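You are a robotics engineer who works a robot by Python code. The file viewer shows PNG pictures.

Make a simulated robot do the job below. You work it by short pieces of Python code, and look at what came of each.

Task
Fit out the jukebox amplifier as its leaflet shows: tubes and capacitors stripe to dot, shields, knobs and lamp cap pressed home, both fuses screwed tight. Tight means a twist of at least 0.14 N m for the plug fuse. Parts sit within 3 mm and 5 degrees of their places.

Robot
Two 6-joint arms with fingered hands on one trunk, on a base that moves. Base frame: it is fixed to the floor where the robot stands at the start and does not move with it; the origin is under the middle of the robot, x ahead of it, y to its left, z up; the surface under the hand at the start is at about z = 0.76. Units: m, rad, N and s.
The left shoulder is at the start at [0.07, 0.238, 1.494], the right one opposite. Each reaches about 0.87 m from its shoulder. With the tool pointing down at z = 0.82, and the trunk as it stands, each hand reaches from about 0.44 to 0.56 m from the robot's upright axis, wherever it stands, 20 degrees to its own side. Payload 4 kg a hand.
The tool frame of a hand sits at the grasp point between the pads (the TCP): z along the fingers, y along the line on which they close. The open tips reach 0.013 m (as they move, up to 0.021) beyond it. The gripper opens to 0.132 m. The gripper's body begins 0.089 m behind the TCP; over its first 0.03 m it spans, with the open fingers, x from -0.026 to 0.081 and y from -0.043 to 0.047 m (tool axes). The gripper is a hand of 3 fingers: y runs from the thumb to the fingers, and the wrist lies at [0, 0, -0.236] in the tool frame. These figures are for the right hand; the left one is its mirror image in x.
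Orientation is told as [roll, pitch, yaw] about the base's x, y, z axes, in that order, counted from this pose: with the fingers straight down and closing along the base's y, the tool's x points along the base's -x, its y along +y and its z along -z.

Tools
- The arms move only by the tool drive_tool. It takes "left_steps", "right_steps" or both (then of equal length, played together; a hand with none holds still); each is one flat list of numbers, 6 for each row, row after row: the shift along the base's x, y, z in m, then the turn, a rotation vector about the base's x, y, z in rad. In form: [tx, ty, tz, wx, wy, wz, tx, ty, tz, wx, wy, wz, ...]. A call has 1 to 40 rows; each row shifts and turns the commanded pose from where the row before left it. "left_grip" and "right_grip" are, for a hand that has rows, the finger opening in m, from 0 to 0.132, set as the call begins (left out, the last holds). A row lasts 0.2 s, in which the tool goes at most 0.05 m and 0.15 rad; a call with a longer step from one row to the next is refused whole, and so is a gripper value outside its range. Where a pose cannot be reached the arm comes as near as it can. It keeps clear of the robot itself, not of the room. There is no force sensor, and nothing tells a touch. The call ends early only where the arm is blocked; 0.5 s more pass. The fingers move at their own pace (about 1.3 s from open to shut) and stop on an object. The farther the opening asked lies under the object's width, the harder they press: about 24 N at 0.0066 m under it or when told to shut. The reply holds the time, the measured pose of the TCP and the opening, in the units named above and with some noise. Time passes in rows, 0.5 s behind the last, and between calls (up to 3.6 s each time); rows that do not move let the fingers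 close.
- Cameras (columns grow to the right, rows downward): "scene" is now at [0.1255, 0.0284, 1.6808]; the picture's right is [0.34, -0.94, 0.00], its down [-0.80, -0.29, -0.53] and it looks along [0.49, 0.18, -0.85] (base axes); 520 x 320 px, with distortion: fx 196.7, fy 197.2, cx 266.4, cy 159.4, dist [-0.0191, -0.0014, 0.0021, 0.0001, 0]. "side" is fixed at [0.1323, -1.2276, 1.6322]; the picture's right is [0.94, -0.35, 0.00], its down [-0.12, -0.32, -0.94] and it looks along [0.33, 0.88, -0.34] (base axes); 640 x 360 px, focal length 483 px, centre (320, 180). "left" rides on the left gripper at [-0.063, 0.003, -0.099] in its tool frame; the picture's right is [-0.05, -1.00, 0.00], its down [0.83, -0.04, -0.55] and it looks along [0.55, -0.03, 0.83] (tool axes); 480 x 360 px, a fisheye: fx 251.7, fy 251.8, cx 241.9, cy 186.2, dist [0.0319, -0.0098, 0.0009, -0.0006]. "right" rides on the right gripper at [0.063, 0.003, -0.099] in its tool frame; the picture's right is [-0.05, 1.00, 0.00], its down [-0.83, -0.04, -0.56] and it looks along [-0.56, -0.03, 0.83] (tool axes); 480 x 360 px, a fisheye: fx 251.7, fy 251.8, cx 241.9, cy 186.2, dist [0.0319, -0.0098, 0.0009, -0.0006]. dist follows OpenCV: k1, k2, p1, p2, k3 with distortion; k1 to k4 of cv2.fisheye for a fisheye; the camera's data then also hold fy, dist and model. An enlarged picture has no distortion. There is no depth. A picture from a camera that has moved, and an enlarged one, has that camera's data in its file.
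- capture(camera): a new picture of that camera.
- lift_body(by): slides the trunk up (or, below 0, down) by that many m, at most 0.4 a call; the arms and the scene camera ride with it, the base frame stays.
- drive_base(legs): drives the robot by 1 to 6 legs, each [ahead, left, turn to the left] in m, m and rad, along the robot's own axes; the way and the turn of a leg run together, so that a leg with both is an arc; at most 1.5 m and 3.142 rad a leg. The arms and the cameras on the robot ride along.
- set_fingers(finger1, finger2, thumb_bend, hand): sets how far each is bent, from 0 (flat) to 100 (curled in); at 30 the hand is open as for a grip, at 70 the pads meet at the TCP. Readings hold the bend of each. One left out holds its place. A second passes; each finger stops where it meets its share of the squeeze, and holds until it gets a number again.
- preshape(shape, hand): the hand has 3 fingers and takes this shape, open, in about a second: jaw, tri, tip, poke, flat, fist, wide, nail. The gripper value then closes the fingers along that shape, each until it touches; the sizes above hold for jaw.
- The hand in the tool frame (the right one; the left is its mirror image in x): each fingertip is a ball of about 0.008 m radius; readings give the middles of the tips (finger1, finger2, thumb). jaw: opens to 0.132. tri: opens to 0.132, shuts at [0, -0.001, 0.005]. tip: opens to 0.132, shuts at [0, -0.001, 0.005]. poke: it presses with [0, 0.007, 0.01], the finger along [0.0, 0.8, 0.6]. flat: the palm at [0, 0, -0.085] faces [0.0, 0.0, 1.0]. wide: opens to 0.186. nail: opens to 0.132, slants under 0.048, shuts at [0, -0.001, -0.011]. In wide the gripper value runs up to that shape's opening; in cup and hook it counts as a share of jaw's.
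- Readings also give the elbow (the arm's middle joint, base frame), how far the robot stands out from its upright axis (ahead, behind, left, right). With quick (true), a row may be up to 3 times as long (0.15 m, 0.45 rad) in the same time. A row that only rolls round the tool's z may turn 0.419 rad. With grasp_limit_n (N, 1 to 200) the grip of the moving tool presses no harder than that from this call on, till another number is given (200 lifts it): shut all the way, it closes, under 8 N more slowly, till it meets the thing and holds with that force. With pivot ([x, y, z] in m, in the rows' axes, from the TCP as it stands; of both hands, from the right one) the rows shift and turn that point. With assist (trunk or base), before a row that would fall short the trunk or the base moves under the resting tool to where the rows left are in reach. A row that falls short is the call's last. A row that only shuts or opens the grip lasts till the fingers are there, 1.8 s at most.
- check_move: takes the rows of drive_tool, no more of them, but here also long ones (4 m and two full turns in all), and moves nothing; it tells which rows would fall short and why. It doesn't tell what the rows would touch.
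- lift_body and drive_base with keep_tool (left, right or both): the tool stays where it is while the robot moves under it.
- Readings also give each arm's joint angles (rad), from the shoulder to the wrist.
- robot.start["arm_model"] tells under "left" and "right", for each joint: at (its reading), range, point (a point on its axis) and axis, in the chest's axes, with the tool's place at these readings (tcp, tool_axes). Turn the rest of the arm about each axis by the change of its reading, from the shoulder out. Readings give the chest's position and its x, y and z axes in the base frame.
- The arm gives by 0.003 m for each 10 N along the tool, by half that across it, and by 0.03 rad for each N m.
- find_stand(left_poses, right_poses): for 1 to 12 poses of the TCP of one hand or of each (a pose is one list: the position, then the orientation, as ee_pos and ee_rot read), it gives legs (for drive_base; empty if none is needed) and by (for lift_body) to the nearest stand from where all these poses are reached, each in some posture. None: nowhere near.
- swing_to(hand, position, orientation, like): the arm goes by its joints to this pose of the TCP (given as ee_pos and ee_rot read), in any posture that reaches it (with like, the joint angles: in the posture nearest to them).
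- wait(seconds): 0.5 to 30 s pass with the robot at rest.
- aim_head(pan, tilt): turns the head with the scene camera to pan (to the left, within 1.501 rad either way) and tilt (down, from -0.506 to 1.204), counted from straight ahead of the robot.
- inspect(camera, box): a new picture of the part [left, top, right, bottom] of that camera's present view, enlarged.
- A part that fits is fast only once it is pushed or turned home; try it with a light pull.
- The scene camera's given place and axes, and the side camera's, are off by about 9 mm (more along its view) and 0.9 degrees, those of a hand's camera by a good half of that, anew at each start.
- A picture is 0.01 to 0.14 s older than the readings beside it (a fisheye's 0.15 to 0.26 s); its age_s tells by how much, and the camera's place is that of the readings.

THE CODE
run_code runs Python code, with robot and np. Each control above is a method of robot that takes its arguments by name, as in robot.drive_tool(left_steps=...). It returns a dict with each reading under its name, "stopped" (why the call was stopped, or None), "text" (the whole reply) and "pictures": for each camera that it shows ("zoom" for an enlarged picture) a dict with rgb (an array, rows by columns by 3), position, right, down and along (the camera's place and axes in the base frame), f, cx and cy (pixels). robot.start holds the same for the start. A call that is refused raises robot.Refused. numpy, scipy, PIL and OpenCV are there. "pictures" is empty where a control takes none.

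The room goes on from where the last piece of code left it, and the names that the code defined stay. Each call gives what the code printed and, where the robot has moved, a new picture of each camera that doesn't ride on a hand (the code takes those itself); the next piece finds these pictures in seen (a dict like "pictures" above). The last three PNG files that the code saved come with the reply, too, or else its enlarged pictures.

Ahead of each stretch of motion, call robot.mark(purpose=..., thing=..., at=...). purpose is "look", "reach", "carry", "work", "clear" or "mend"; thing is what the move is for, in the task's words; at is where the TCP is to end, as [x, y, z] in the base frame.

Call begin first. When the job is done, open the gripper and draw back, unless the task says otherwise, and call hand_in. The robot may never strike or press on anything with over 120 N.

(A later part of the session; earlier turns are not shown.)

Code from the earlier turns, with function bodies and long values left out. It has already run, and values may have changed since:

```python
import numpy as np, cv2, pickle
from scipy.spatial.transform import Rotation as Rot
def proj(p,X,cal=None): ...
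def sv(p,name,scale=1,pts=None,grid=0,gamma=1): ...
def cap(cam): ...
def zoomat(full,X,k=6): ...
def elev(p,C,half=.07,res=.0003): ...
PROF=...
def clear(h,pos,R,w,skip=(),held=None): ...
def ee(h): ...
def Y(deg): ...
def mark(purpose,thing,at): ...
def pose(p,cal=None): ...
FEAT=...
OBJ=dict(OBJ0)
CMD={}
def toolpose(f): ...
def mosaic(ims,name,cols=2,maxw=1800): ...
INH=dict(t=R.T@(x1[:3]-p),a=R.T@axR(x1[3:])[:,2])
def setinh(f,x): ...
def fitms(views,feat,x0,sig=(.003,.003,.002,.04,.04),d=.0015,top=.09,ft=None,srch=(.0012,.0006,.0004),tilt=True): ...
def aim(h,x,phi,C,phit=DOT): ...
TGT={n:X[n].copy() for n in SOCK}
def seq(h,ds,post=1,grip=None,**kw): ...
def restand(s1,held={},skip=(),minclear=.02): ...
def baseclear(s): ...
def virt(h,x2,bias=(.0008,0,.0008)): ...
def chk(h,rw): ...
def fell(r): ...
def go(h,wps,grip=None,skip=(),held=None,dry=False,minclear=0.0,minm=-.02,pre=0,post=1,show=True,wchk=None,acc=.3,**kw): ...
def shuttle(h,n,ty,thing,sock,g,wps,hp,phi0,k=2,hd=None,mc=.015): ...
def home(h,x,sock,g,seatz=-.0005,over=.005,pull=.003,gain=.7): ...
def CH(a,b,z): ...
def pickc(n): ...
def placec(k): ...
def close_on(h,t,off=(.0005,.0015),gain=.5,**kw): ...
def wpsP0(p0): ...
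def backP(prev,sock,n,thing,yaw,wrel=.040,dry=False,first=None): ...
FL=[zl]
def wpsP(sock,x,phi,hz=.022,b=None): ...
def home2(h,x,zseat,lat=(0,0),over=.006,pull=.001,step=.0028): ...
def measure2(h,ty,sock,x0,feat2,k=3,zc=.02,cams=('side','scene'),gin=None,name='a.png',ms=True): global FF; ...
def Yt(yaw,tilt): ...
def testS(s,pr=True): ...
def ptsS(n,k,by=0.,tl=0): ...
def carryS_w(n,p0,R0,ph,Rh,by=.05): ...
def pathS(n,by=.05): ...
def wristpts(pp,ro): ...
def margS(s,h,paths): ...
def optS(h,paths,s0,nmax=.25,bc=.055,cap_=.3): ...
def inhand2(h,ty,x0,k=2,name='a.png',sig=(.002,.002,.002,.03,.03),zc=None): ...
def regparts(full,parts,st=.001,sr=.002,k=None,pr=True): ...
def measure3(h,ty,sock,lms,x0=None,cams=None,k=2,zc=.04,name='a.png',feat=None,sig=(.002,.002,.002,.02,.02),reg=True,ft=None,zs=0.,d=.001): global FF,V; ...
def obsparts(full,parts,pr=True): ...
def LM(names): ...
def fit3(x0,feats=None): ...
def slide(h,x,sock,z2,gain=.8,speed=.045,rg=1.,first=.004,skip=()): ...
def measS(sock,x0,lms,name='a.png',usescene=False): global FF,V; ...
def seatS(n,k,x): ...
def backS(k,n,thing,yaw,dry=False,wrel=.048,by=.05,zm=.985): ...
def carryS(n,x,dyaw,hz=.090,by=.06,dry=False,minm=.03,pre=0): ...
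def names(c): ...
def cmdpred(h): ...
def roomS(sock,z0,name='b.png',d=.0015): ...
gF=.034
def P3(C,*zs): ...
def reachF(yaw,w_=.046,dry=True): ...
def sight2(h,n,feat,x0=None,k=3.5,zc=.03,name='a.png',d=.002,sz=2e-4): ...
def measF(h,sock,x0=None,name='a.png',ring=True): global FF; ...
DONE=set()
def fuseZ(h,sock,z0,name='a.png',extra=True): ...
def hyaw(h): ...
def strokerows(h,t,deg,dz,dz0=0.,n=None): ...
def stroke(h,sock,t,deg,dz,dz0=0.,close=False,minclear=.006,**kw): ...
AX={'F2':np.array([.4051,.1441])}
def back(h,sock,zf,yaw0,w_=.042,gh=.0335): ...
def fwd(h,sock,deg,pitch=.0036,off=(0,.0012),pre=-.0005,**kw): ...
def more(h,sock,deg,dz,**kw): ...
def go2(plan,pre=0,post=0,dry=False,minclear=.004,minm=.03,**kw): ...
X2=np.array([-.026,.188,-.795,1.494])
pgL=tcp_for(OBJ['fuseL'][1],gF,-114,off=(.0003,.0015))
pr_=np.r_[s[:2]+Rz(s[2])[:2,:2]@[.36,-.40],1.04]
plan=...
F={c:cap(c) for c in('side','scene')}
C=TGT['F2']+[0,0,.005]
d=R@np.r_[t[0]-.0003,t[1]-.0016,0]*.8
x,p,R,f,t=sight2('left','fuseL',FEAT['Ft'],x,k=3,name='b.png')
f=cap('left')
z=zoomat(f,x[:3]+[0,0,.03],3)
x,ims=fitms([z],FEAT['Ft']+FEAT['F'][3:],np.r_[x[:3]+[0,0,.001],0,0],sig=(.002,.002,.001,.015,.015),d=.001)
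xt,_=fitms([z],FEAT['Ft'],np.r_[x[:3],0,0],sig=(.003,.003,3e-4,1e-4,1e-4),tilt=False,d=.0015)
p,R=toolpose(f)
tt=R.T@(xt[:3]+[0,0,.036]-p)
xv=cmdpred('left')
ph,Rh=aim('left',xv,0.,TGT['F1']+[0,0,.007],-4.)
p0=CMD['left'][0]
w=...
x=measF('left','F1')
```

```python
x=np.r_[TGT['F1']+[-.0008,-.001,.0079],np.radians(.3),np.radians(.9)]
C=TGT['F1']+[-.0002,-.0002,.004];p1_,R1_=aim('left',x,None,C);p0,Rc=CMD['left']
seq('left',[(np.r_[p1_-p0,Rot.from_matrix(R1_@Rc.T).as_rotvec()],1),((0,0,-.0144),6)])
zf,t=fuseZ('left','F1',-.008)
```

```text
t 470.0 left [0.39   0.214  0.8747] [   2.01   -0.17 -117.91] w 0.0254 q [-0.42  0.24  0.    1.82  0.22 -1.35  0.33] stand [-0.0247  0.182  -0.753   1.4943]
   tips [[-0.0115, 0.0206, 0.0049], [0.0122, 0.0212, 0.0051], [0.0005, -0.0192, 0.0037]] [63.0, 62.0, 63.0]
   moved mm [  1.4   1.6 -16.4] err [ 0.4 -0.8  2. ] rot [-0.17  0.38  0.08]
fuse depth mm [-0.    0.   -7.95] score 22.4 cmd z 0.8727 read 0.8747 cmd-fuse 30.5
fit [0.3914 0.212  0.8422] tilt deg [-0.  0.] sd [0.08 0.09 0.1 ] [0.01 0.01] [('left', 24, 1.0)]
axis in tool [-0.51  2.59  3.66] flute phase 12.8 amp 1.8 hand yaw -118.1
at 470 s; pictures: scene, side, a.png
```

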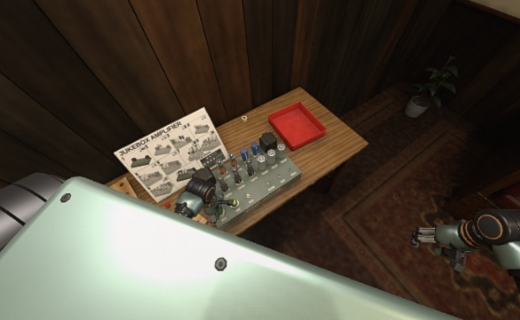

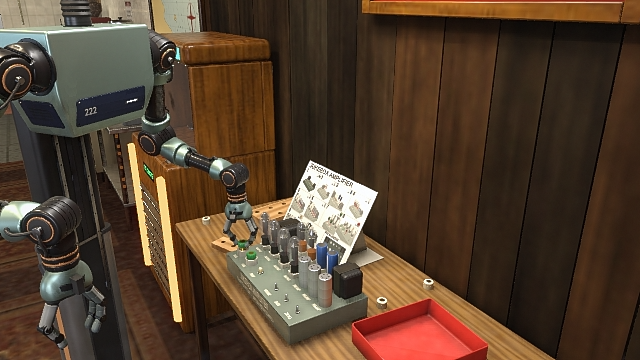

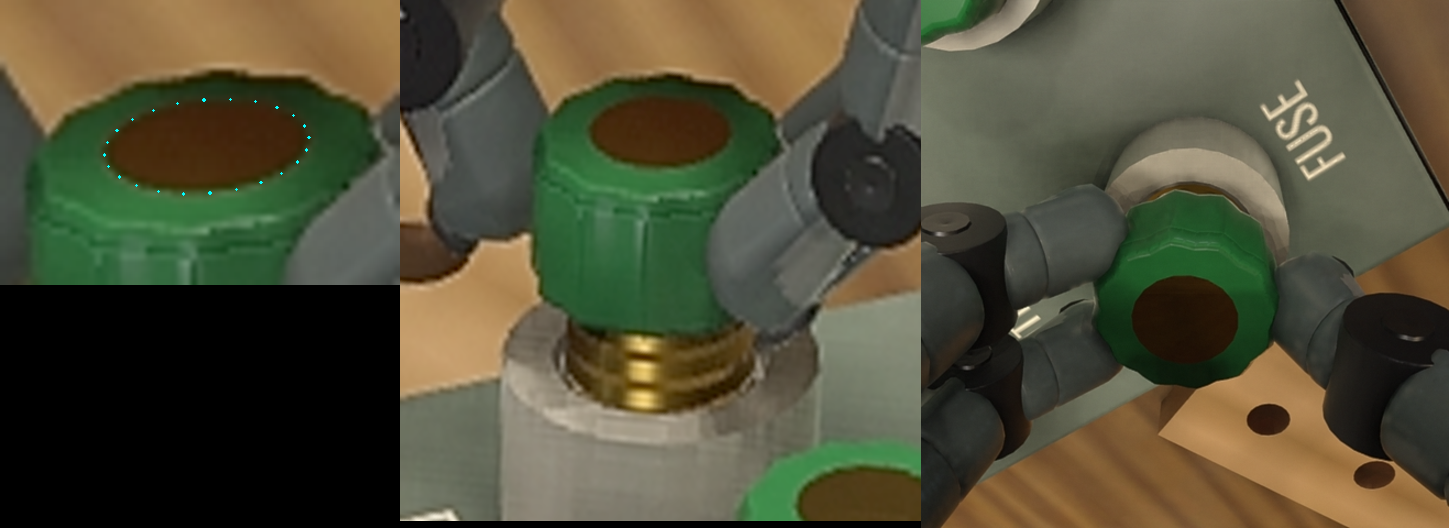

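```python
AX['F1']=np.array([.3920,.2128])
mark('work','left fuse',TGT['F1']+[0,0,.016])
stroke('left','F1',(-.0003,.0027),-120,-.0012,dz0=.0005)
z_old=zf;zf,t=fuseZ('left','F1',zf-.0012);print((zf-z_old)*1000)
```

```text
rows 15 margins [0.72 0.4  0.7  2.56 0.63 1.22] clear 7.2 mm iO1 row 15
t 473.5 left [0.3947 0.2142 0.8737] [  1.95  -0.06 121.87] w 0.0261 q [-0.38  0.28  0.    1.77  0.3  -1.39 -1.78] stand [-0.0247  0.182  -0.753   1.4942]
   tips [[-0.0133, 0.0218, 0.0036], [0.0122, 0.0212, 0.0051], [0.0002, -0.0186, 0.0035]] [63.0, 63.0, 63.0]
   moved mm [ 4.7  0.2 -1. ] err [ 0.4 -0.2  1.7] rot [ 0.35 -0.16 -0.13]
fuse depth mm [ 0.03 -0.   -9.1 ] score 22.2 cmd z 0.872 read 0.8737 cmd-fuse 30.9
fit [0.3926 0.2122 0.8411] tilt deg [-0. -0.] sd [0.09 0.1  0.1 ] [0.01 0.01] [('left', 24, 1.0)]
axis in tool [0.08 2.68 4.24] flute phase 13.6 amp 2.6 hand yaw -238.2
-1.1413756826399446
at 473 s; pictures: scene, side, a.png
```

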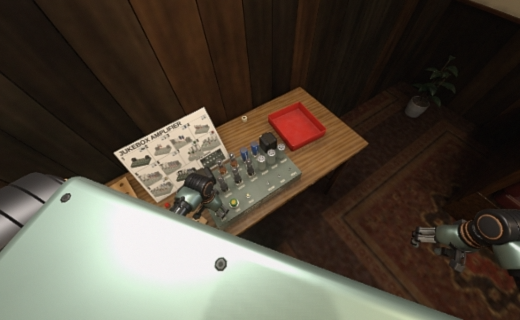

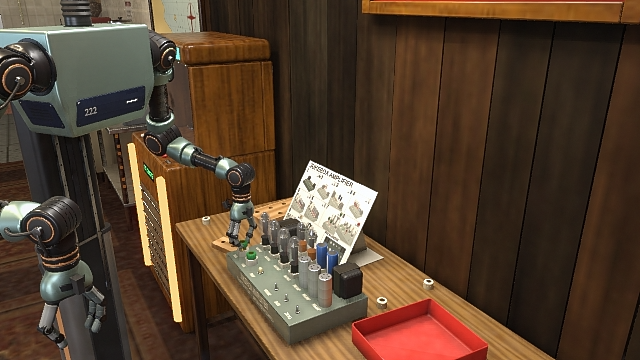

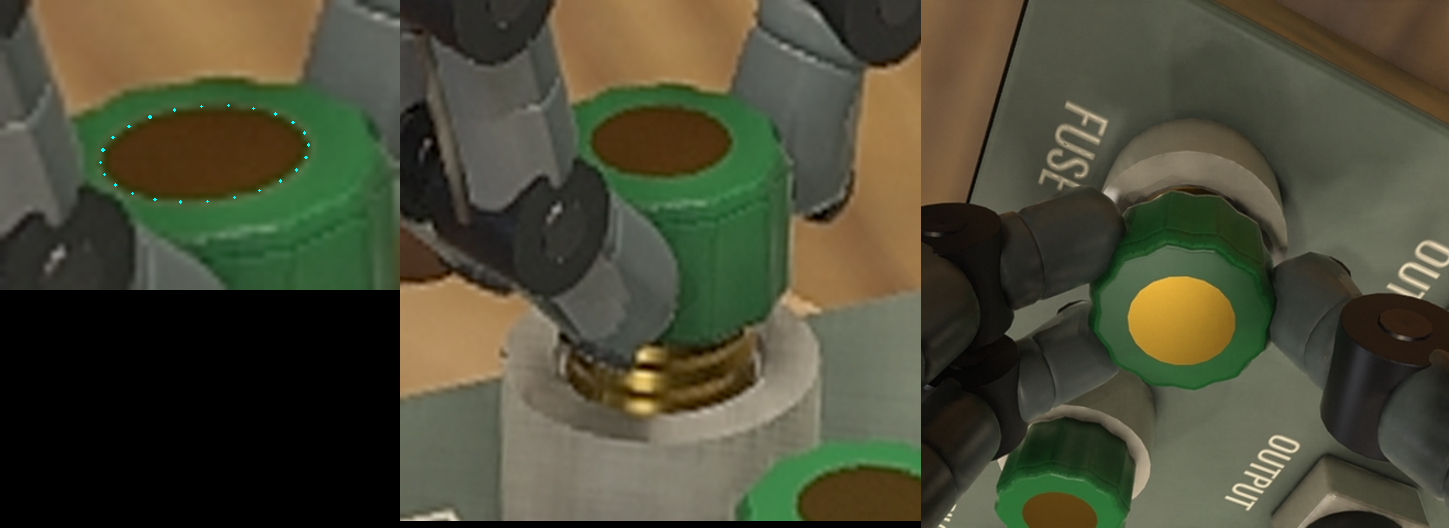

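```python
AX['F1']=np.array([.3921,.2127]);hist=[]
for i in range(4):
    back('left','F1',zf,-114)
    fwd('left','F1',-124.5,off=(0,.0016))
    z_old=zf;zf,t=fuseZ('left','F1',zf-.0012);hist.append(round((zf-z_old)*1000,2))
    if z_old-zf<.00105: break
print(hist,zf)
```

```text
rows 6 margins [0.75 0.41 0.72 2.64 0.62 1.22] clear 6.3 mm iO1 row 6
t 477.3 left [0.3938 0.211  0.8758] [  -0.34   -0.17 -113.96] w 0.0433 q [-0.39  0.25  0.    1.79  0.24 -1.4   0.39] stand [-0.0247  0.182  -0.753   1.4944]
   tips [[-0.0117, 0.0291, 0.0048], [0.0117, 0.0293, 0.0047], [0.0001, -0.029, 0.0037]] [57.0, 57.0, 57.0]
   moved mm [-0.9 -3.2  2.1] err [ 1.7 -1.7  1.2] rot [-0.02  0.38  0.04]
rows 15 margins [0.75 0.41 0.72 2.63 0.62 1.21] clear 8.0 mm iO1 row 15
t 481.5 left [0.3944 0.2134 0.8735] [  0.06  -0.4  121.75] w 0.0274 q [-0.38  0.25  0.    1.78  0.23 -1.4  -1.78] stand [-0.0247  0.182  -0.753   1.4944]
   tips [[-0.0114, 0.0207, 0.0032], [0.0123, 0.0195, 0.0045], [0.0001, -0.021, 0.0032]] [63.0, 63.0, 62.0]
   moved mm [ 0.6  2.4 -2.3] err [ 0.9 -0.1  0.7] rot [0.31 0.26 0.25]
fuse depth mm [  0.06  -0.   -10.34] score 23.0 cmd z 0.8728 read 0.8735 cmd-fuse 33.0
fit [0.3909 0.2137 0.8398] tilt deg [-0. -0.] sd [0.07 0.08 0.1 ] [0.01 0.01] [('left', 24, 1.0)]
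axis in tool [-1.66  1.89  4.01] flute phase 12.1 amp 2.6 hand yaw -238.3
rows 6 margins [0.76 0.41 0.73 2.64 0.62 1.21] clear 6.4 mm iO1 row 6
t 484.6 left [0.3935 0.2137 0.8722] [  -0.46   -0.29 -113.67] w 0.0419 q [-0.39  0.25  0.    1.78  0.24 -1.4   0.39] stand [-0.0247  0.182  -0.753   1.4944]
   tips [[-0.0123, 0.0284, 0.0053], [0.0118, 0.0283, 0.0048], [-0.0005, -0.0299, 0.0039]] [57.0, 58.0, 58.0]
   moved mm [-0.9  0.3 -1.3] err [ 1.4  1.  -1.1] rot [-0.08  0.54  0.32]
rows 15 margins [0.75 0.41 0.73 2.63 0.62 1.21] clear 8.2 mm iO1 row 15
t 488.8 left [0.394  0.2142 0.8721] [ -0.23  -0.52 121.52] w 0.0254 q [-0.38  0.24  0.    1.78  0.22 -1.4  -1.79] stand [-0.0246  0.182  -0.753   1.4944]
   tips [[-0.0125, 0.0201, 0.0051], [0.0115, 0.0202, 0.0048], [-0.0001, -0.0201, 0.0033]] [63.0, 63.0, 62.0]
   moved mm [ 0.5  0.5 -0.1] err [0.5 0.7 0.5] rot [0.56 0.07 0.02]
fuse depth mm [  0.04  -0.   -11.53] score 22.9 cmd z 0.8716 read 0.8721 cmd-fuse 32.9
fit [0.3913 0.2129 0.8387] tilt deg [-0. -0.] sd [0.07 0.08 0.1 ] [0.01 0.01] [('left', 24, 1.0)]
axis in tool [-0.65  1.83  3.82] flute phase 9.6 amp 3.3 hand yaw -238.5
rows 6 margins [0.76 0.41 0.73 2.64 0.62 1.21] clear 6.6 mm iO1 row 6
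t 491.8 left [0.3913 0.2123 0.8713] [  -0.06   -0.17 -113.73] w 0.042 q [-0.39  0.24  0.    1.78  0.23 -1.39  0.39] stand [-0.0247  0.182  -0.753   1.4944]
   tips [[-0.0117, 0.0283, 0.0049], [0.0112, 0.0282, 0.0052], [-0.0009, -0.0303, 0.0042]] [57.0, 57.0, 57.0]
   moved mm [-2.7 -1.9 -0.8] err [-0.8 -0.4 -0.8] rot [-0.13  0.12  0.27]
rows 15 margins [0.75 0.41 0.73 2.63 0.63 1.21] clear 8.4 mm iO1 row 15
t 496.0 left [0.3921 0.2138 0.8715] [  0.06  -0.23 121.81] w 0.0248 q [-0.39  0.24  0.    1.77  0.23 -1.38 -1.78] stand [-0.0247  0.182  -0.753   1.4944]
   tips [[-0.012, 0.0187, 0.0052], [0.0127, 0.0206, 0.0043], [-0.0001, -0.0208, 0.0027]] [63.0, 63.0, 62.0]
   moved mm [0.8 1.5 0.2] err [-1.4  0.3  1.1] rot [0.17 0.17 0.31]
fuse depth mm [  0.02   0.   -12.78] score 22.9 cmd z 0.8704 read 0.8715 cmd-fuse 33.0
fit [0.3913 0.2119 0.8374] tilt deg [-0. -0.] sd [0.12 0.1  0.1 ] [0.01 0.01] [('left', 18, 0.67)]
axis in tool [0.95 0.86 4.7 ] flute phase 7.4 amp 3.3 hand yaw -238.4
rows 6 margins [0.76 0.41 0.74 2.64 0.63 1.21] clear 6.7 mm iO1 row 6
t 499.1 left [0.3913 0.2122 0.8714] [  -0.4    -0.29 -113.62] w 0.0424 q [-0.39  0.24  0.    1.78  0.24 -1.39  0.39] stand [-0.0247  0.182  -0.753   1.4944]
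   tips [[-0.0117, 0.0289, 0.0055], [0.0125, 0.0298, 0.0055], [0.0007, -0.0298, 0.0039]] [57.0, 57.0, 57.0]
   moved mm [-0.8 -1.6 -0.1] err [-0.8 -0.5  0.5] rot [-0.1   0.48  0.38]
rows 15 margins [0.75 0.4  0.73 2.63 0.63 1.21] clear 8.6 mm iO1 row 15
t 503.3 left [0.3937 0.2136 0.8674] [ -0.4   -0.23 121.3 ] w 0.0263 q [-0.38  0.24  0.    1.77  0.22 -1.38 -1.79] stand [-0.0247  0.182  -0.753   1.4944]
   tips [[-0.0127, 0.0204, 0.0043], [0.0122, 0.0199, 0.0038], [0.0003, -0.0204, 0.003]] [63.0, 63.0, 62.0]
   moved mm [ 2.4  1.4 -4. ] err [ 0.2  0.1 -1.7] rot [ 0.4  -0.22 -0.21]
fuse depth mm [ -0.03   0.   -14.  ] score 23.0 cmd z 0.8691 read 0.8674 cmd-fuse 33.0
fit [0.392  0.2136 0.8362] tilt deg [-0. -0.] sd [0.1  0.11 0.1 ] [0.01 0.01] [('left', 23, 0.83)]
axis in tool [0.25 2.04 4.48] flute phase 5.6 amp 2.6 hand yaw -238.7
[np.float64(-1.24), np.float64(-1.19), np.float64(-1.25), np.float64(-1.21)] -0.013996327529715358
at 503 s; pictures: scene, side, a.png
```

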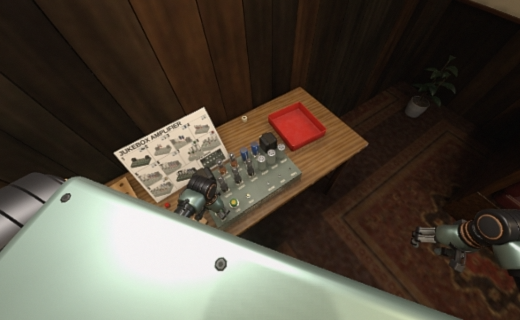

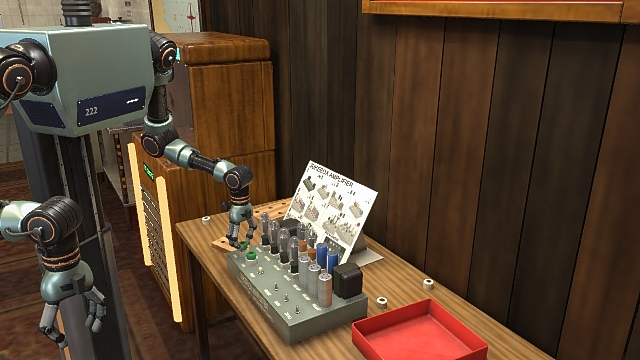

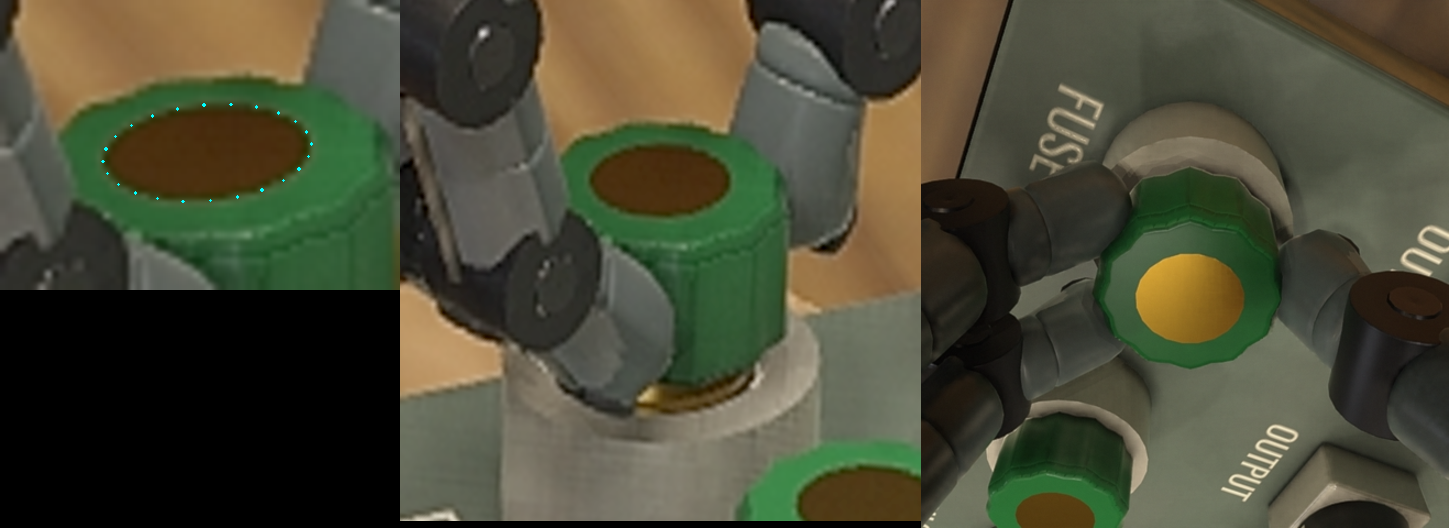

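```python
for i in range(3):
    back('left','F1',zf,-113)
    fwd('left','F1',-126,off=(0,.0016))
    z_old=zf;zf,t=fuseZ('left','F1',zf-.0012);hist.append(round((zf-z_old)*1000,2))
    if z_old-zf<.00105: break
print(hist,zf)
```

```text
rows 6 margins [0.76 0.4  0.74 2.64 0.63 1.21] clear 6.2 mm iO1 row 6
t 507.0 left [0.3926 0.2126 0.8706] [  -0.4    -0.17 -112.82] w 0.043 q [-0.39  0.25  0.    1.77  0.24 -1.39  0.4 ] stand [-0.0247  0.182  -0.753   1.4944]
   tips [[-0.0114, 0.0293, 0.0048], [0.0123, 0.029, 0.005], [0.0003, -0.0299, 0.0037]] [58.0, 57.0, 57.0]
   moved mm [-1.1 -1.   3.2] err [ 0.5 -0.1  0.9] rot [-0.    0.44  0.18]
rows 15 margins [0.75 0.4  0.74 2.64 0.63 1.2 ] clear 8.4 mm iO1 row 15
t 511.3 left [0.3938 0.2132 0.8676] [ -0.17  -0.46 121.12] w 0.0252 q [-0.38  0.24  0.    1.76  0.22 -1.39 -1.8 ] stand [-0.0247  0.182  -0.753   1.4943]
   tips [[-0.0124, 0.02, 0.0047], [0.0119, 0.0199, 0.0051], [0.0003, -0.0209, 0.0037]] [63.0, 63.0, 62.0]
   moved mm [ 1.2  0.6 -3. ] err [ 0.3 -0.3 -0.3] rot [0.48 0.09 0.12]
fuse depth mm [ -0.02   0.   -15.23] score 22.7 cmd z 0.8679 read 0.8676 cmd-fuse 33.0
fit [0.3936 0.2124 0.835 ] tilt deg [-0. -0.] sd [0.08 0.09 0.1 ] [0.01 0.01] [('left', 24, 1.0)]
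axis in tool [-0.21  1.6   3.9 ] flute phase 5.1 amp 2.5 hand yaw -238.9
rows 6 margins [0.76 0.4  0.75 2.64 0.63 1.2 ] clear 6.4 mm iO1 row 6
t 514.5 left [0.3919 0.2119 0.8684] [  -0.29    0.   -112.7 ] w 0.0433 q [-0.38  0.24  0.    1.77  0.23 -1.38  0.4 ] stand [-0.0247  0.182  -0.753   1.4944]
   tips [[-0.0117, 0.03, 0.0051], [0.0126, 0.0286, 0.0047], [0.0003, -0.0298, 0.0039]] [57.0, 57.0, 57.0]
   moved mm [-1.9 -1.3  0.8] err [-0.2 -0.8 -0. ] rot [0.11 0.26 0.3 ]
rows 15 margins [0.76 0.4  0.74 2.64 0.64 1.2 ] clear 8.6 mm iO1 row 15
t 518.6 left [0.3951 0.2124 0.8653] [ -0.06  -0.23 121.18] w 0.0259 q [-0.38  0.24  0.    1.76  0.22 -1.38 -1.8 ] stand [-0.0247  0.182  -0.753   1.4933]
   tips [[-0.0121, 0.0197, 0.0047], [0.0123, 0.0183, 0.005], [-0.0002, -0.0205, 0.0031]] [63.0, 63.0, 62.0]
   moved mm [ 3.2  0.5 -3.1] err [ 1.6 -1.1 -1.4] rot [0.23 0.07 0.18]
fuse depth mm [ -0.01   0.   -16.43] score 22.9 cmd z 0.8667 read 0.8653 cmd-fuse 32.9
fit [0.3911 0.2124 0.8338] tilt deg [-0. -0.] sd [0.09 0.1  0.1 ] [0.01 0.01] [('left', 24, 1.0)]
axis in tool [-0.87  1.53  3.89] flute phase 2.0 amp 2.8 hand yaw -239.0
rows 6 margins [0.76 0.4  0.75 2.64 0.64 1.2 ] clear 6.6 mm iO1 row 6
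t 521.7 left [0.3921 0.2117 0.8663] [  -0.4    -0.29 -112.82] w 0.0425 q [-0.38  0.24  0.    1.76  0.23 -1.38  0.4 ] stand [-0.0247  0.182  -0.753   1.4942]
   tips [[-0.0122, 0.0294, 0.0057], [0.0117, 0.029, 0.0048], [-0.0003, -0.0295, 0.0041]] [57.0, 57.0, 57.0]
   moved mm [-3.  -0.7  1. ] err [ 0.  -1.  -0.9] rot [-0.11  0.48  0.18]
rows 15 margins [0.76 0.4  0.75 2.64 0.64 1.2 ] clear 8.8 mm iO1 row 15
t 525.8 left [0.3931 0.2141 0.8655] [  0.    -0.57 120.89] w 0.0243 q [-0.38  0.24  0.    1.76  0.22 -1.38 -1.8 ] stand [-0.0247  0.182  -0.753   1.4935]
   tips [[-0.0123, 0.0192, 0.0053], [0.0117, 0.0195, 0.005], [-0.0008, -0.0211, 0.0041]] [64.0, 63.0, 62.0]
   moved mm [ 1.   2.4 -0.8] err [-0.4  0.6  0. ] rot [ 0.49  0.29 -0.11]
fuse depth mm [  0.04  -0.   -17.67] score 22.7 cmd z 0.8655 read 0.8655 cmd-fuse 33.0
fit [0.3922 0.2121 0.8326] tilt deg [-0. -0.] sd [0.11 0.11 0.1 ] [0.01 0.01] [('left', 23, 0.74)]
axis in tool [1.07 1.09 4.97] flute phase 27.2 amp 2.0 hand yaw -239.2
[np.float64(-1.24), np.float64(-1.19), np.float64(-1.25), np.float64(-1.21), np.float64(-1.23), np.float64(-1.21), np.float64(-1.23)] -0.017665868034913323
at 526 s; pictures: scene, side, a.png
```

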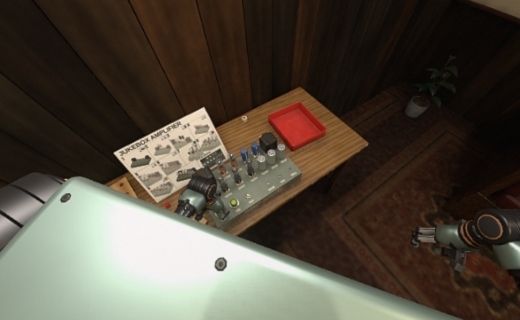

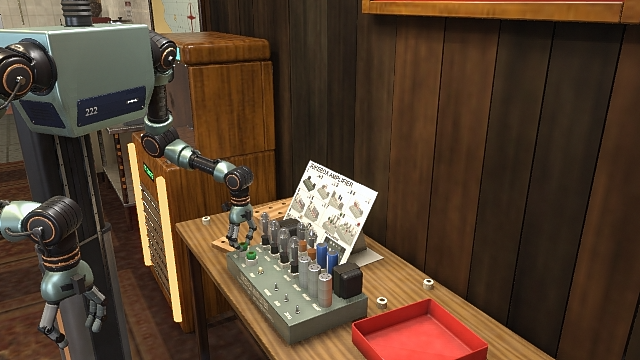

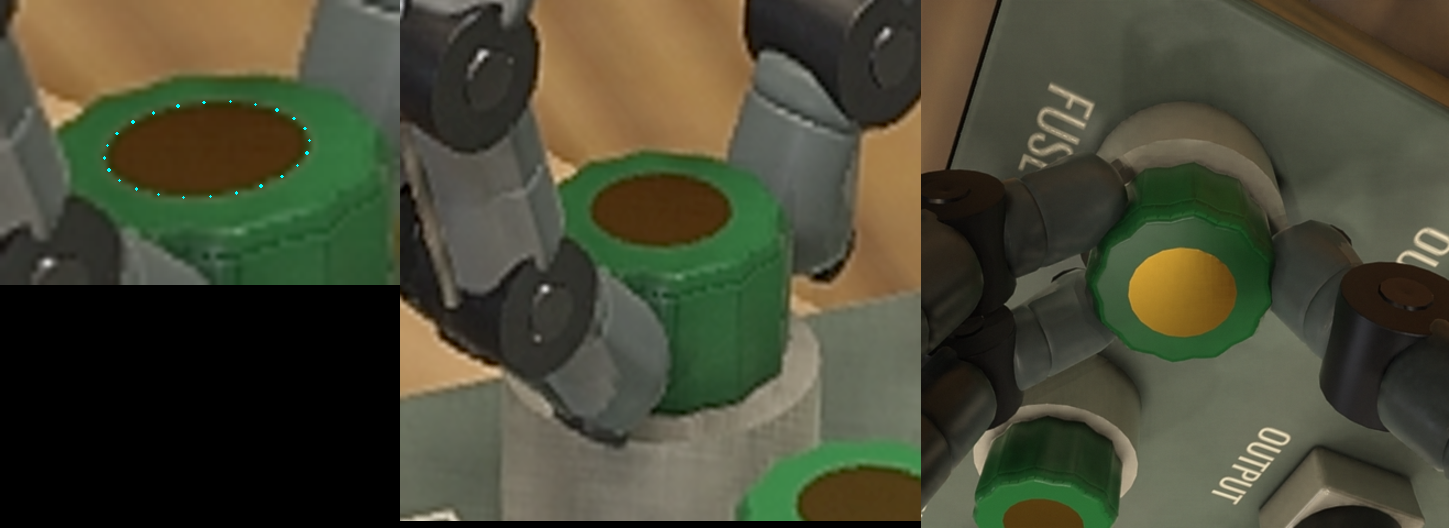

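```python
import inspect as _i, time
mark('work','left fuse',np.r_[AX['F1'],CMD['left'][0][2]])
back('left','F1',zf,-113,gh=.0345)
fwd('left','F1',-116,off=(0,.0016),pre=0,grasp_limit_n=20)
zf,t=fuseZ('left','F1',zf-.001)
```

```text
rows 6 margins [0.76 0.4  0.75 2.64 0.64 1.2 ] clear 6.6 mm iO1 row 6
t 529.0 left [0.3906 0.2134 0.8655] [  -0.17   -0.11 -112.76] w 0.0414 q [-0.39  0.24  0.    1.76  0.23 -1.37  0.4 ] stand [-0.0247  0.182  -0.753   1.4946]
   tips [[-0.0113, 0.0283, 0.0058], [0.0122, 0.0294, 0.0056], [-0.0005, -0.03, 0.004]] [57.0, 57.0, 57.0]
   moved mm [-2.5 -0.7  0. ] err [-1.5  0.7 -1.5] rot [-0.04  0.2   0.24]
rows 14 margins [0.76 0.4  0.75 2.64 0.64 1.37] clear 9.1 mm iO1 row 0
t 533.0 left [0.3956 0.2115 0.8639] [ -0.06  -0.11 131.61] w 0.0249 q [-0.38  0.24  0.    1.75  0.22 -1.37 -1.62] stand [-0.0247  0.182  -0.753   1.4939]
   tips [[-0.0122, 0.0216, 0.0045], [0.0124, 0.0176, 0.0055], [0.0002, -0.0212, 0.0035]] [62.0, 64.0, 62.0]
   moved mm [ 5.  -1.9 -1.6] err [ 2.3 -2.2 -1.9] rot [0.12 0.03 0.61]
fuse depth mm [ -0.09   0.   -18.72] score 15.1 cmd z 0.8658 read 0.8639 cmd-fuse 34.4
fit [0.3924 0.2119 0.8315] tilt deg [-0. -0.] sd [0.09 0.09 0.1 ] [0.01 0.01] [('left', 24, 1.0)]
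axis in tool [-2.12  1.52  4.82] flute phase 11.7 amp 3.1 hand yaw -228.5
at 533 s; pictures: scene, side, a.png
```

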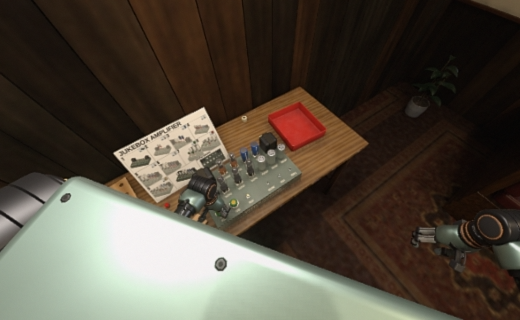

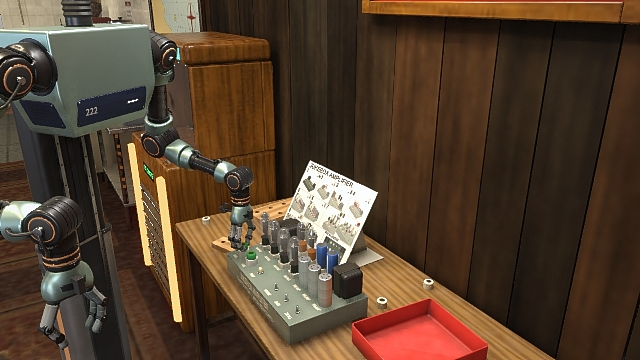

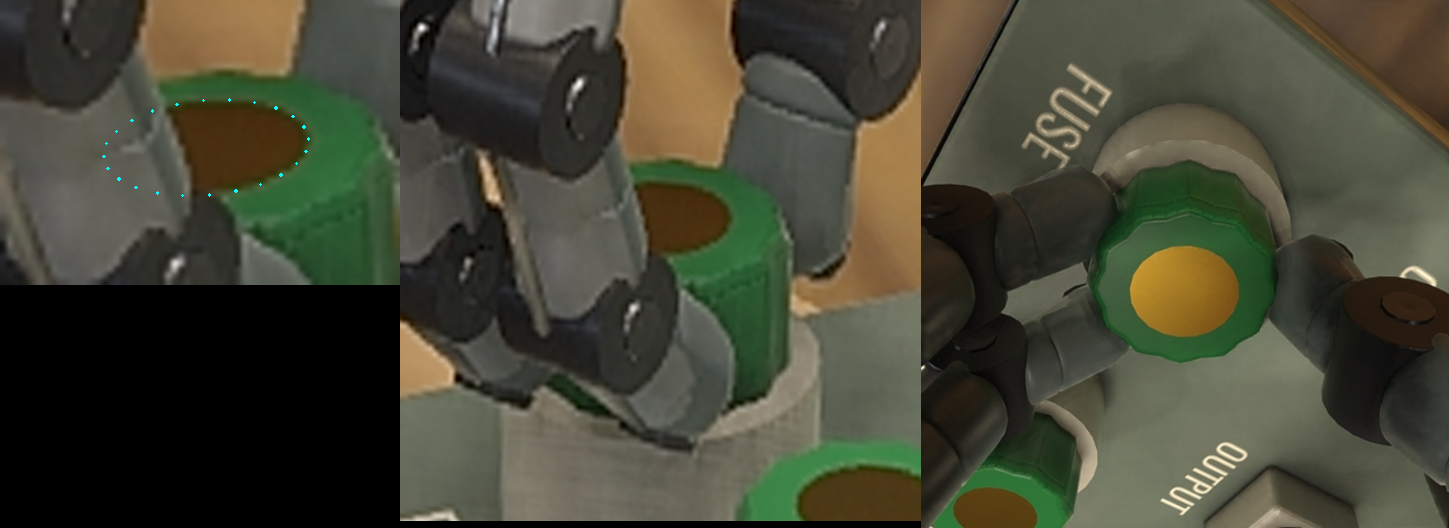

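```python
more('left','F1',-6,0.,grasp_limit_n=200,minclear=.005)
zf,t=fuseZ('left','F1',zf)
print(np.mean([ee('left')[0]],0))
```

```text
rows 1 margins [0.76 0.41 0.76 2.64 0.64 1.27] clear 11.4 mm iO1 row 1
t 533.7 left [0.3958 0.2104 0.865 ] [ -0.29  -0.11 125.42] w 0.024 q [-0.38  0.23  0.    1.75  0.21 -1.37 -1.72] stand [-0.0246  0.1819 -0.753   1.4939]
   tips [[-0.0122, 0.0216, 0.0045], [0.0117, 0.016, 0.0052], [0.0002, -0.0208, 0.0041]] [62.0, 65.0, 62.0]
   moved mm [ 0.2 -1.1  1.1] err [ 2.4 -3.2 -0.8] rot [ 0.26 -0.17  0.42]
fuse depth mm [ -0.07   0.   -18.71] score 18.3 cmd z 0.8658 read 0.865 cmd-fuse 34.4
fit [0.3925 0.2123 0.8315] tilt deg [-0. -0.] sd [0.11 0.1  0.1 ] [0.01 0.01] [('left', 24, 0.71)]
axis in tool [-3.64  1.06  5.44] flute phase 12.0 amp 2.5 hand yaw -234.5
[0.3958 0.2104 0.865 ]
at 534 s; pictures: scene, side, a.png
```

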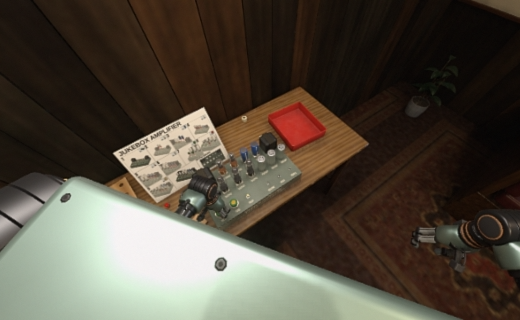

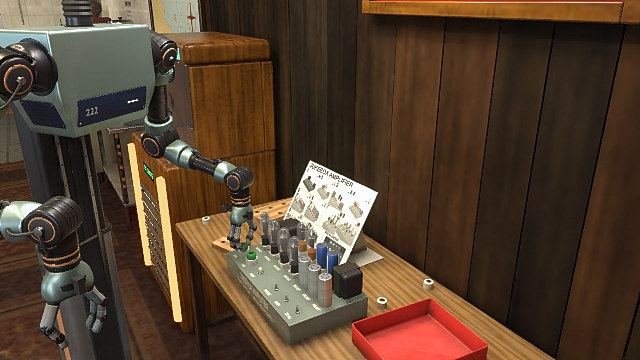

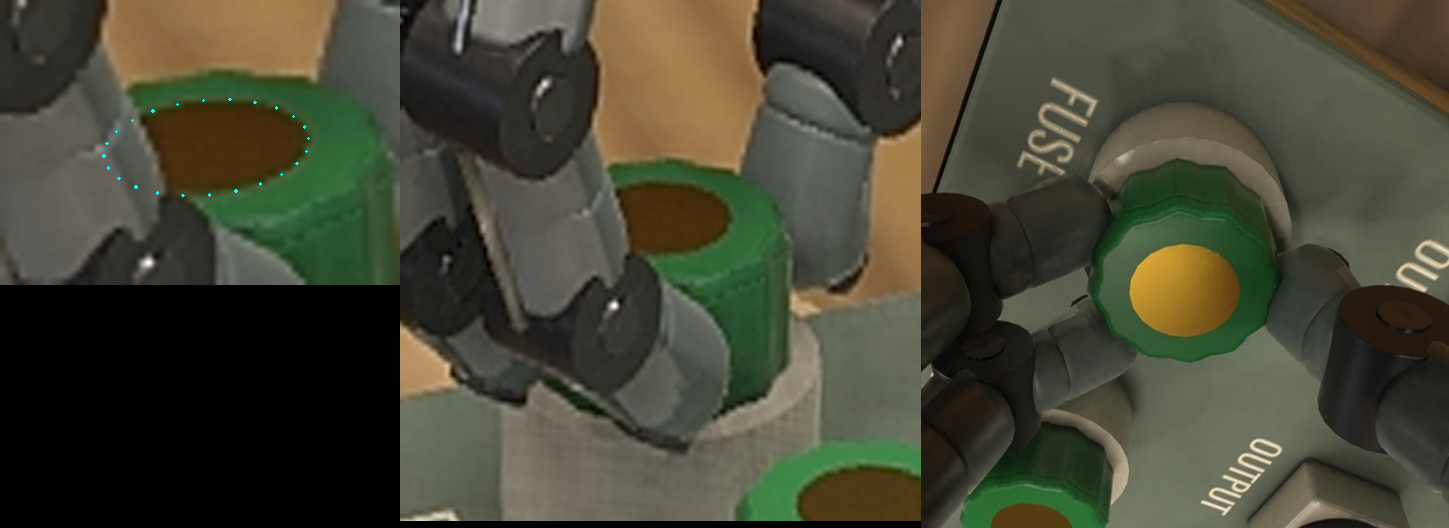

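```python
OBJ.pop('fuseL');OBJ['iF1']=('F',TGT['F1']+[0,0,-.0187]);DONE.add('F1')
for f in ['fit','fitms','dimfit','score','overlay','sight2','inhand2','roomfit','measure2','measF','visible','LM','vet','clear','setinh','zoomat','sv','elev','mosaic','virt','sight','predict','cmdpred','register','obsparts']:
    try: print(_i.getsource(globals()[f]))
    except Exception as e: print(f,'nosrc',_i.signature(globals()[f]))
print({k:v for k,v in FEAT.items() if k in('sh','Ft','Fs','S','lp')})
print(PROF);print(OBJ['lamp'],OBJ['knobL'],OBJ['sL'],OBJ['sK1']);print(len(FL),[(type(f),list(f.keys())) for f in FL][:1])
```

```text
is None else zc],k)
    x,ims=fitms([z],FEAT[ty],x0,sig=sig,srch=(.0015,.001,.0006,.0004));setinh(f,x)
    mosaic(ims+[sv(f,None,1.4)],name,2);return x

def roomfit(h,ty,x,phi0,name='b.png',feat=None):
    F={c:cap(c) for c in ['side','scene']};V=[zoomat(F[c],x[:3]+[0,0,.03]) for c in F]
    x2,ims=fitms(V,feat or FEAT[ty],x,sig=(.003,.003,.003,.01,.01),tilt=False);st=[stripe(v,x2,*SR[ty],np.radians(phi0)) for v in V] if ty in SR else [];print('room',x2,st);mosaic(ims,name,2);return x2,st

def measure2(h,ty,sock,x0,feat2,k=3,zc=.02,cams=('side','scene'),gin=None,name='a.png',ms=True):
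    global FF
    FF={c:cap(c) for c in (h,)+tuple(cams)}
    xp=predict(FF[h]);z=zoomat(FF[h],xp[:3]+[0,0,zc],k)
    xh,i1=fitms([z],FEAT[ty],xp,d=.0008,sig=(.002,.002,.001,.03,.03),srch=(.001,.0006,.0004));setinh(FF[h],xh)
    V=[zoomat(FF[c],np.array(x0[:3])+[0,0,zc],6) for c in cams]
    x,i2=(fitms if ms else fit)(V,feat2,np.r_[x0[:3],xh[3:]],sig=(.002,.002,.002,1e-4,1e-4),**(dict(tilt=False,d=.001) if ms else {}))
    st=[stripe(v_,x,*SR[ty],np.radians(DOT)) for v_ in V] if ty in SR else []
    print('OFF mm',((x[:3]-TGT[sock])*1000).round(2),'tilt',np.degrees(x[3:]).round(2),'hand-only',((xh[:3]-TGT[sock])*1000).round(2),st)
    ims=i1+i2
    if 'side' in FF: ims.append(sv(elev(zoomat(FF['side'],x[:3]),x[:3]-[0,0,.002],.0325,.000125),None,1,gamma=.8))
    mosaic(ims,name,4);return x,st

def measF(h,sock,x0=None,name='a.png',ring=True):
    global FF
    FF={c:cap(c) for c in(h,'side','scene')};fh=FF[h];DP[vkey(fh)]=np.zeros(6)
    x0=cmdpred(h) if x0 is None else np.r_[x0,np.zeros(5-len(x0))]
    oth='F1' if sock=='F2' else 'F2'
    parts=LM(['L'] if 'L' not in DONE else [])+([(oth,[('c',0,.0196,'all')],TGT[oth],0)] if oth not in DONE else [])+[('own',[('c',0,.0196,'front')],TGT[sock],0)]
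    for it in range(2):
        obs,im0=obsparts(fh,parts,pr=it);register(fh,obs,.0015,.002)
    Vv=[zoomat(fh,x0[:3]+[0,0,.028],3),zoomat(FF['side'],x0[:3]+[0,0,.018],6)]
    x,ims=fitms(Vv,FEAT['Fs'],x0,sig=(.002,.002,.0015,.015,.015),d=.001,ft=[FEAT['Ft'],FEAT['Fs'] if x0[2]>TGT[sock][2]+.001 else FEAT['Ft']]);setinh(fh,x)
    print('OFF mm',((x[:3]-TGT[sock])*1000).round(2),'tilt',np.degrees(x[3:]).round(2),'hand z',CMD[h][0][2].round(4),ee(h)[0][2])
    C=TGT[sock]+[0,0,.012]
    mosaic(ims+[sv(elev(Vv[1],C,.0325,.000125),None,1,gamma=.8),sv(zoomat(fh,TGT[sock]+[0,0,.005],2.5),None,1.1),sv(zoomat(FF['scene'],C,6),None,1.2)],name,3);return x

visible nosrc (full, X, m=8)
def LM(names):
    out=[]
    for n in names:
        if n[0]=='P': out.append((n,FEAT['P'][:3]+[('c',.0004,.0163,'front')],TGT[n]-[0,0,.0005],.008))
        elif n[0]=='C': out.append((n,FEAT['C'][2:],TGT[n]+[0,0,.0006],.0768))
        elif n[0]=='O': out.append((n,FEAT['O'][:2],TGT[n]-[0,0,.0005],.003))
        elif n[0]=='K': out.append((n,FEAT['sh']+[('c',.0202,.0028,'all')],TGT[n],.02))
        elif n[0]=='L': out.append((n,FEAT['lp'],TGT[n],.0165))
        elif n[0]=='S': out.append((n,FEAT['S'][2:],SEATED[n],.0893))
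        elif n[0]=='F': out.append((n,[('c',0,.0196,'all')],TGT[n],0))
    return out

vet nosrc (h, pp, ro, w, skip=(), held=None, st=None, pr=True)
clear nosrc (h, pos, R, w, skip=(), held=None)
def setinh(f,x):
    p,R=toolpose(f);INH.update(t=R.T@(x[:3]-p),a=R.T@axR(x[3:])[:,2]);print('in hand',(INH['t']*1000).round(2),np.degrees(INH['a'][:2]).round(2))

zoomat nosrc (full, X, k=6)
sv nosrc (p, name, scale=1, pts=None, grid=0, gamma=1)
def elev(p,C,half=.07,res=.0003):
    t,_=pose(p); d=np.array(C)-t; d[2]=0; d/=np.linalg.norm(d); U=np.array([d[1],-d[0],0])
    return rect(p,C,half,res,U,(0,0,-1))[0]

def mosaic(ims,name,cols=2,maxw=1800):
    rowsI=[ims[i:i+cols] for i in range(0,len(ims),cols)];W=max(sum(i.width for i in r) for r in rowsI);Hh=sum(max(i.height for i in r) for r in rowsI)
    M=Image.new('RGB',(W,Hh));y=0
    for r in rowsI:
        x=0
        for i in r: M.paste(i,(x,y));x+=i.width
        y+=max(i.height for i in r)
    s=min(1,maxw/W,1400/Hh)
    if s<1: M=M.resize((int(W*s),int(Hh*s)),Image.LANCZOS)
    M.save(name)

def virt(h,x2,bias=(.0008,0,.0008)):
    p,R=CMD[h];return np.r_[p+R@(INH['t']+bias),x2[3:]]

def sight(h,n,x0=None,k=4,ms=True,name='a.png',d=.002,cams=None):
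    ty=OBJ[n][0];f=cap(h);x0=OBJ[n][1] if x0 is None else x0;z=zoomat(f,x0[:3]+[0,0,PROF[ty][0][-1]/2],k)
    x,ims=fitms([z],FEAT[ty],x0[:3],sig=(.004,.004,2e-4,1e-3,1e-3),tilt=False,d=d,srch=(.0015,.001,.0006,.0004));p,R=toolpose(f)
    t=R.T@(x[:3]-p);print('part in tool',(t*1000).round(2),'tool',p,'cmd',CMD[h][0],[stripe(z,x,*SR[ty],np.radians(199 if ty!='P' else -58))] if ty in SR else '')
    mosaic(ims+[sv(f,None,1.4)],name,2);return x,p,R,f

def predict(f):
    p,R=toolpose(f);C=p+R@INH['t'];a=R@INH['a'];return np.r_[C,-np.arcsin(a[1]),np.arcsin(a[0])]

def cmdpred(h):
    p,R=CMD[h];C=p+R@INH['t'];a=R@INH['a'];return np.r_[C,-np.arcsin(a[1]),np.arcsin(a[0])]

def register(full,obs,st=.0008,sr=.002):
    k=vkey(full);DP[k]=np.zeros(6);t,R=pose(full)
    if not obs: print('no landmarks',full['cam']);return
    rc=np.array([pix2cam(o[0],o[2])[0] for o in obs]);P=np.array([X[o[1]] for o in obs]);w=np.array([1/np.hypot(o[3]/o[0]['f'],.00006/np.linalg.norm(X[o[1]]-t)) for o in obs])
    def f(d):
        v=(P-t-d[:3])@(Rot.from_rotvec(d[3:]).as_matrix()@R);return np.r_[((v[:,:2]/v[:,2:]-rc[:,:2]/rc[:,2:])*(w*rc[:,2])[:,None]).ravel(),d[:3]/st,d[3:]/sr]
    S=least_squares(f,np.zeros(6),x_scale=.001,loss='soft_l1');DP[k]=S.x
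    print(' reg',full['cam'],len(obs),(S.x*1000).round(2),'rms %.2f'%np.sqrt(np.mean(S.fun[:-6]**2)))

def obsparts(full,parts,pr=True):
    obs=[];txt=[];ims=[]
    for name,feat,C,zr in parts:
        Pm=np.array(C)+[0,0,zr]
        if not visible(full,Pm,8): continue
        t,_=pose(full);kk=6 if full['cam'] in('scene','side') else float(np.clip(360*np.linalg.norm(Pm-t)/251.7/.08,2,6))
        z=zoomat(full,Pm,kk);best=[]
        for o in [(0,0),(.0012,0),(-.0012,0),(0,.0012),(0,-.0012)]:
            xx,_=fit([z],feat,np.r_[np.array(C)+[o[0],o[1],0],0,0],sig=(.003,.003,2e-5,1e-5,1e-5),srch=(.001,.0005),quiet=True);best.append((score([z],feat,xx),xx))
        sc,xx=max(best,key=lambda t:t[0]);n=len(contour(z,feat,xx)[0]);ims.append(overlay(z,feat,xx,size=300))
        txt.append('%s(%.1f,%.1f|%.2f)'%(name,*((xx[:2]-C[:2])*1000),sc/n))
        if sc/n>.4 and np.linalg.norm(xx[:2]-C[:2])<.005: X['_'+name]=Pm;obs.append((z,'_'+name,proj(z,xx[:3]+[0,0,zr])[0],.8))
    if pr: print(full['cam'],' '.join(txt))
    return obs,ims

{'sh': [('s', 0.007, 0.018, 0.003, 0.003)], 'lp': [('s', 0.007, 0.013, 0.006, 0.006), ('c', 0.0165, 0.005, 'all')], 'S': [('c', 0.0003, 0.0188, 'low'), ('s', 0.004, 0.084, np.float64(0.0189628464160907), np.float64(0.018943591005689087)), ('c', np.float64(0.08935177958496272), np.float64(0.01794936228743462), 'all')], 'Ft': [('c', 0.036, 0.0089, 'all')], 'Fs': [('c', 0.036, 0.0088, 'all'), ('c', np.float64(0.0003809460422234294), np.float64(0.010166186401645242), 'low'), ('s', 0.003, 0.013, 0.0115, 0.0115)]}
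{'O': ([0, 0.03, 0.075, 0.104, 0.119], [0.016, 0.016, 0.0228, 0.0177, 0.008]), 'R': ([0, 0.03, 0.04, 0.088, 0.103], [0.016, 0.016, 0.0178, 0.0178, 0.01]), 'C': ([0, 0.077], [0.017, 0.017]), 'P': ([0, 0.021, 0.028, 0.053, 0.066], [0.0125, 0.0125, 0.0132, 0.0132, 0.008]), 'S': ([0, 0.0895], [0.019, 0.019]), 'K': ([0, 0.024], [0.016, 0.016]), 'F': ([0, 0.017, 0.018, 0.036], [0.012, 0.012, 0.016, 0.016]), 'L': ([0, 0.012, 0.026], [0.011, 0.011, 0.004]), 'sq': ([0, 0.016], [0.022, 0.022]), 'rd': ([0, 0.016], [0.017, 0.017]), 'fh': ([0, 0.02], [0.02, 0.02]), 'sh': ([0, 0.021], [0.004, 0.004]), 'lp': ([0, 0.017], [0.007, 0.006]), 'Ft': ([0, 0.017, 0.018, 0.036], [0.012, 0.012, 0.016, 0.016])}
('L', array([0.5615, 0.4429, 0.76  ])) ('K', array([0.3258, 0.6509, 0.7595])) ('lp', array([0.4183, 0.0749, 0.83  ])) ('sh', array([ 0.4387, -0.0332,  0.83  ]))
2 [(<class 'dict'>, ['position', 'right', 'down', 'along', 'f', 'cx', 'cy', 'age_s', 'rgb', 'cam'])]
at 534 s; pictures: none, as the robot has not moved
```

```python
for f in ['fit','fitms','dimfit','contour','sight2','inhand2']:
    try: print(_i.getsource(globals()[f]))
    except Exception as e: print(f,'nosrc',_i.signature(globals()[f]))
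L0=OBJ['lamp'][1]
Fn={c:cap(c) for c in ['scene','side','left']}
ims=[]
for f in FL+[Fn['scene'],Fn['side']]:
    try:
        print(f['cam'],pose(f)[0],proj(f,L0+[0,0,.012]))
        z=zoomat(f,L0+[0,0,.012],6) if 'rgb' in f else None
        ims.append(sv(z,None,1.2,pts=[L0,L0+[0,0,.026]]))
    except Exception as e: print(e)
mosaic(ims,'a.png',2)
```

```text
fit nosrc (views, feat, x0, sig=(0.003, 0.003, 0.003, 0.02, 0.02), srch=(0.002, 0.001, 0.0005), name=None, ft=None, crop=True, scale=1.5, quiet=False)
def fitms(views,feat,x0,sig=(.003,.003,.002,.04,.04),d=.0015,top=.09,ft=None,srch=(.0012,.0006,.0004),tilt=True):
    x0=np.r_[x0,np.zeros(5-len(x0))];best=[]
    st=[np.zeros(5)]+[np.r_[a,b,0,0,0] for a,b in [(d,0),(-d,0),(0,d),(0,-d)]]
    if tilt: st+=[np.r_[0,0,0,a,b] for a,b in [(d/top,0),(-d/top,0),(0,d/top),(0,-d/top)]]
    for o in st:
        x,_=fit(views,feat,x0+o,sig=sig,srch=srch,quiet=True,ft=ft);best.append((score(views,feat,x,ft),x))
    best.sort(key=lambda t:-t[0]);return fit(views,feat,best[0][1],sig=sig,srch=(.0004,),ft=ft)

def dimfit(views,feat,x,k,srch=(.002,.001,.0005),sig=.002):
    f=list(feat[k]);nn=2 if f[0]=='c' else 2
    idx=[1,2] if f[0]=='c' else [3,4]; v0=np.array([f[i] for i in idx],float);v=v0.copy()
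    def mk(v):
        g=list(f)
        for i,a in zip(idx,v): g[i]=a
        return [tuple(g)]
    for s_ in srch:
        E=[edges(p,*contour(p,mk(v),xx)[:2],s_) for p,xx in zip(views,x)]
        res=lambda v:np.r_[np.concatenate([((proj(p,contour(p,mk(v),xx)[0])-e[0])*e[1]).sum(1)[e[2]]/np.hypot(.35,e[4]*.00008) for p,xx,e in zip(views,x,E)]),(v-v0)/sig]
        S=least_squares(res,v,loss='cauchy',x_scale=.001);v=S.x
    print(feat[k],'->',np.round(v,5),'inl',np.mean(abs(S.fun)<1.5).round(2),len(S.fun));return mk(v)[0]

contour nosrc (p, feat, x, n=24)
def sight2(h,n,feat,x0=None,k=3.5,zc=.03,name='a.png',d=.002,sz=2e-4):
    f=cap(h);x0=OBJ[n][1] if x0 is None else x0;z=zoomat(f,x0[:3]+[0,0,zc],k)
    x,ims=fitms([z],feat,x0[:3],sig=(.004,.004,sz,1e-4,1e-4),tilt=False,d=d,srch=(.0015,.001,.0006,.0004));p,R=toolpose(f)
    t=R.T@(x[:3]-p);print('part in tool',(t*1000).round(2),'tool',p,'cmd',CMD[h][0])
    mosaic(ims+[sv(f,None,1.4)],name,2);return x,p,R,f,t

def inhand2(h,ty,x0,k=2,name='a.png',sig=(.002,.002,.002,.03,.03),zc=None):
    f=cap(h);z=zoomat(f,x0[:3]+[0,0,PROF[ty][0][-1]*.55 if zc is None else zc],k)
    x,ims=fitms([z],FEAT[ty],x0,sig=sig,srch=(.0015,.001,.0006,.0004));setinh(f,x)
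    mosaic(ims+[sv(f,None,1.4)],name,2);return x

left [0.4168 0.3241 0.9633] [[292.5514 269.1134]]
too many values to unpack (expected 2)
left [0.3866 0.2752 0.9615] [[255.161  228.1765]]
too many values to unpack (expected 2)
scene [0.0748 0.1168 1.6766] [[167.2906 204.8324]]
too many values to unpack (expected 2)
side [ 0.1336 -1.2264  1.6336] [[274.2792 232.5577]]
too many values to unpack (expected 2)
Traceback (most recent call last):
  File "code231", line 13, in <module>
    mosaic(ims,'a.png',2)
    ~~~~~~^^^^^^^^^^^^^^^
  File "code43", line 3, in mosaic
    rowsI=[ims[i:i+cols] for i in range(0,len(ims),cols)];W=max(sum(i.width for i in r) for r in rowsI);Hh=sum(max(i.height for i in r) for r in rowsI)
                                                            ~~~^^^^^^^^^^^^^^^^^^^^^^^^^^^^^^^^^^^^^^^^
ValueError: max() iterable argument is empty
at 534 s; pictures: 2179_zoom.png, 2180_zoom.png, 2181_zoom.png
```

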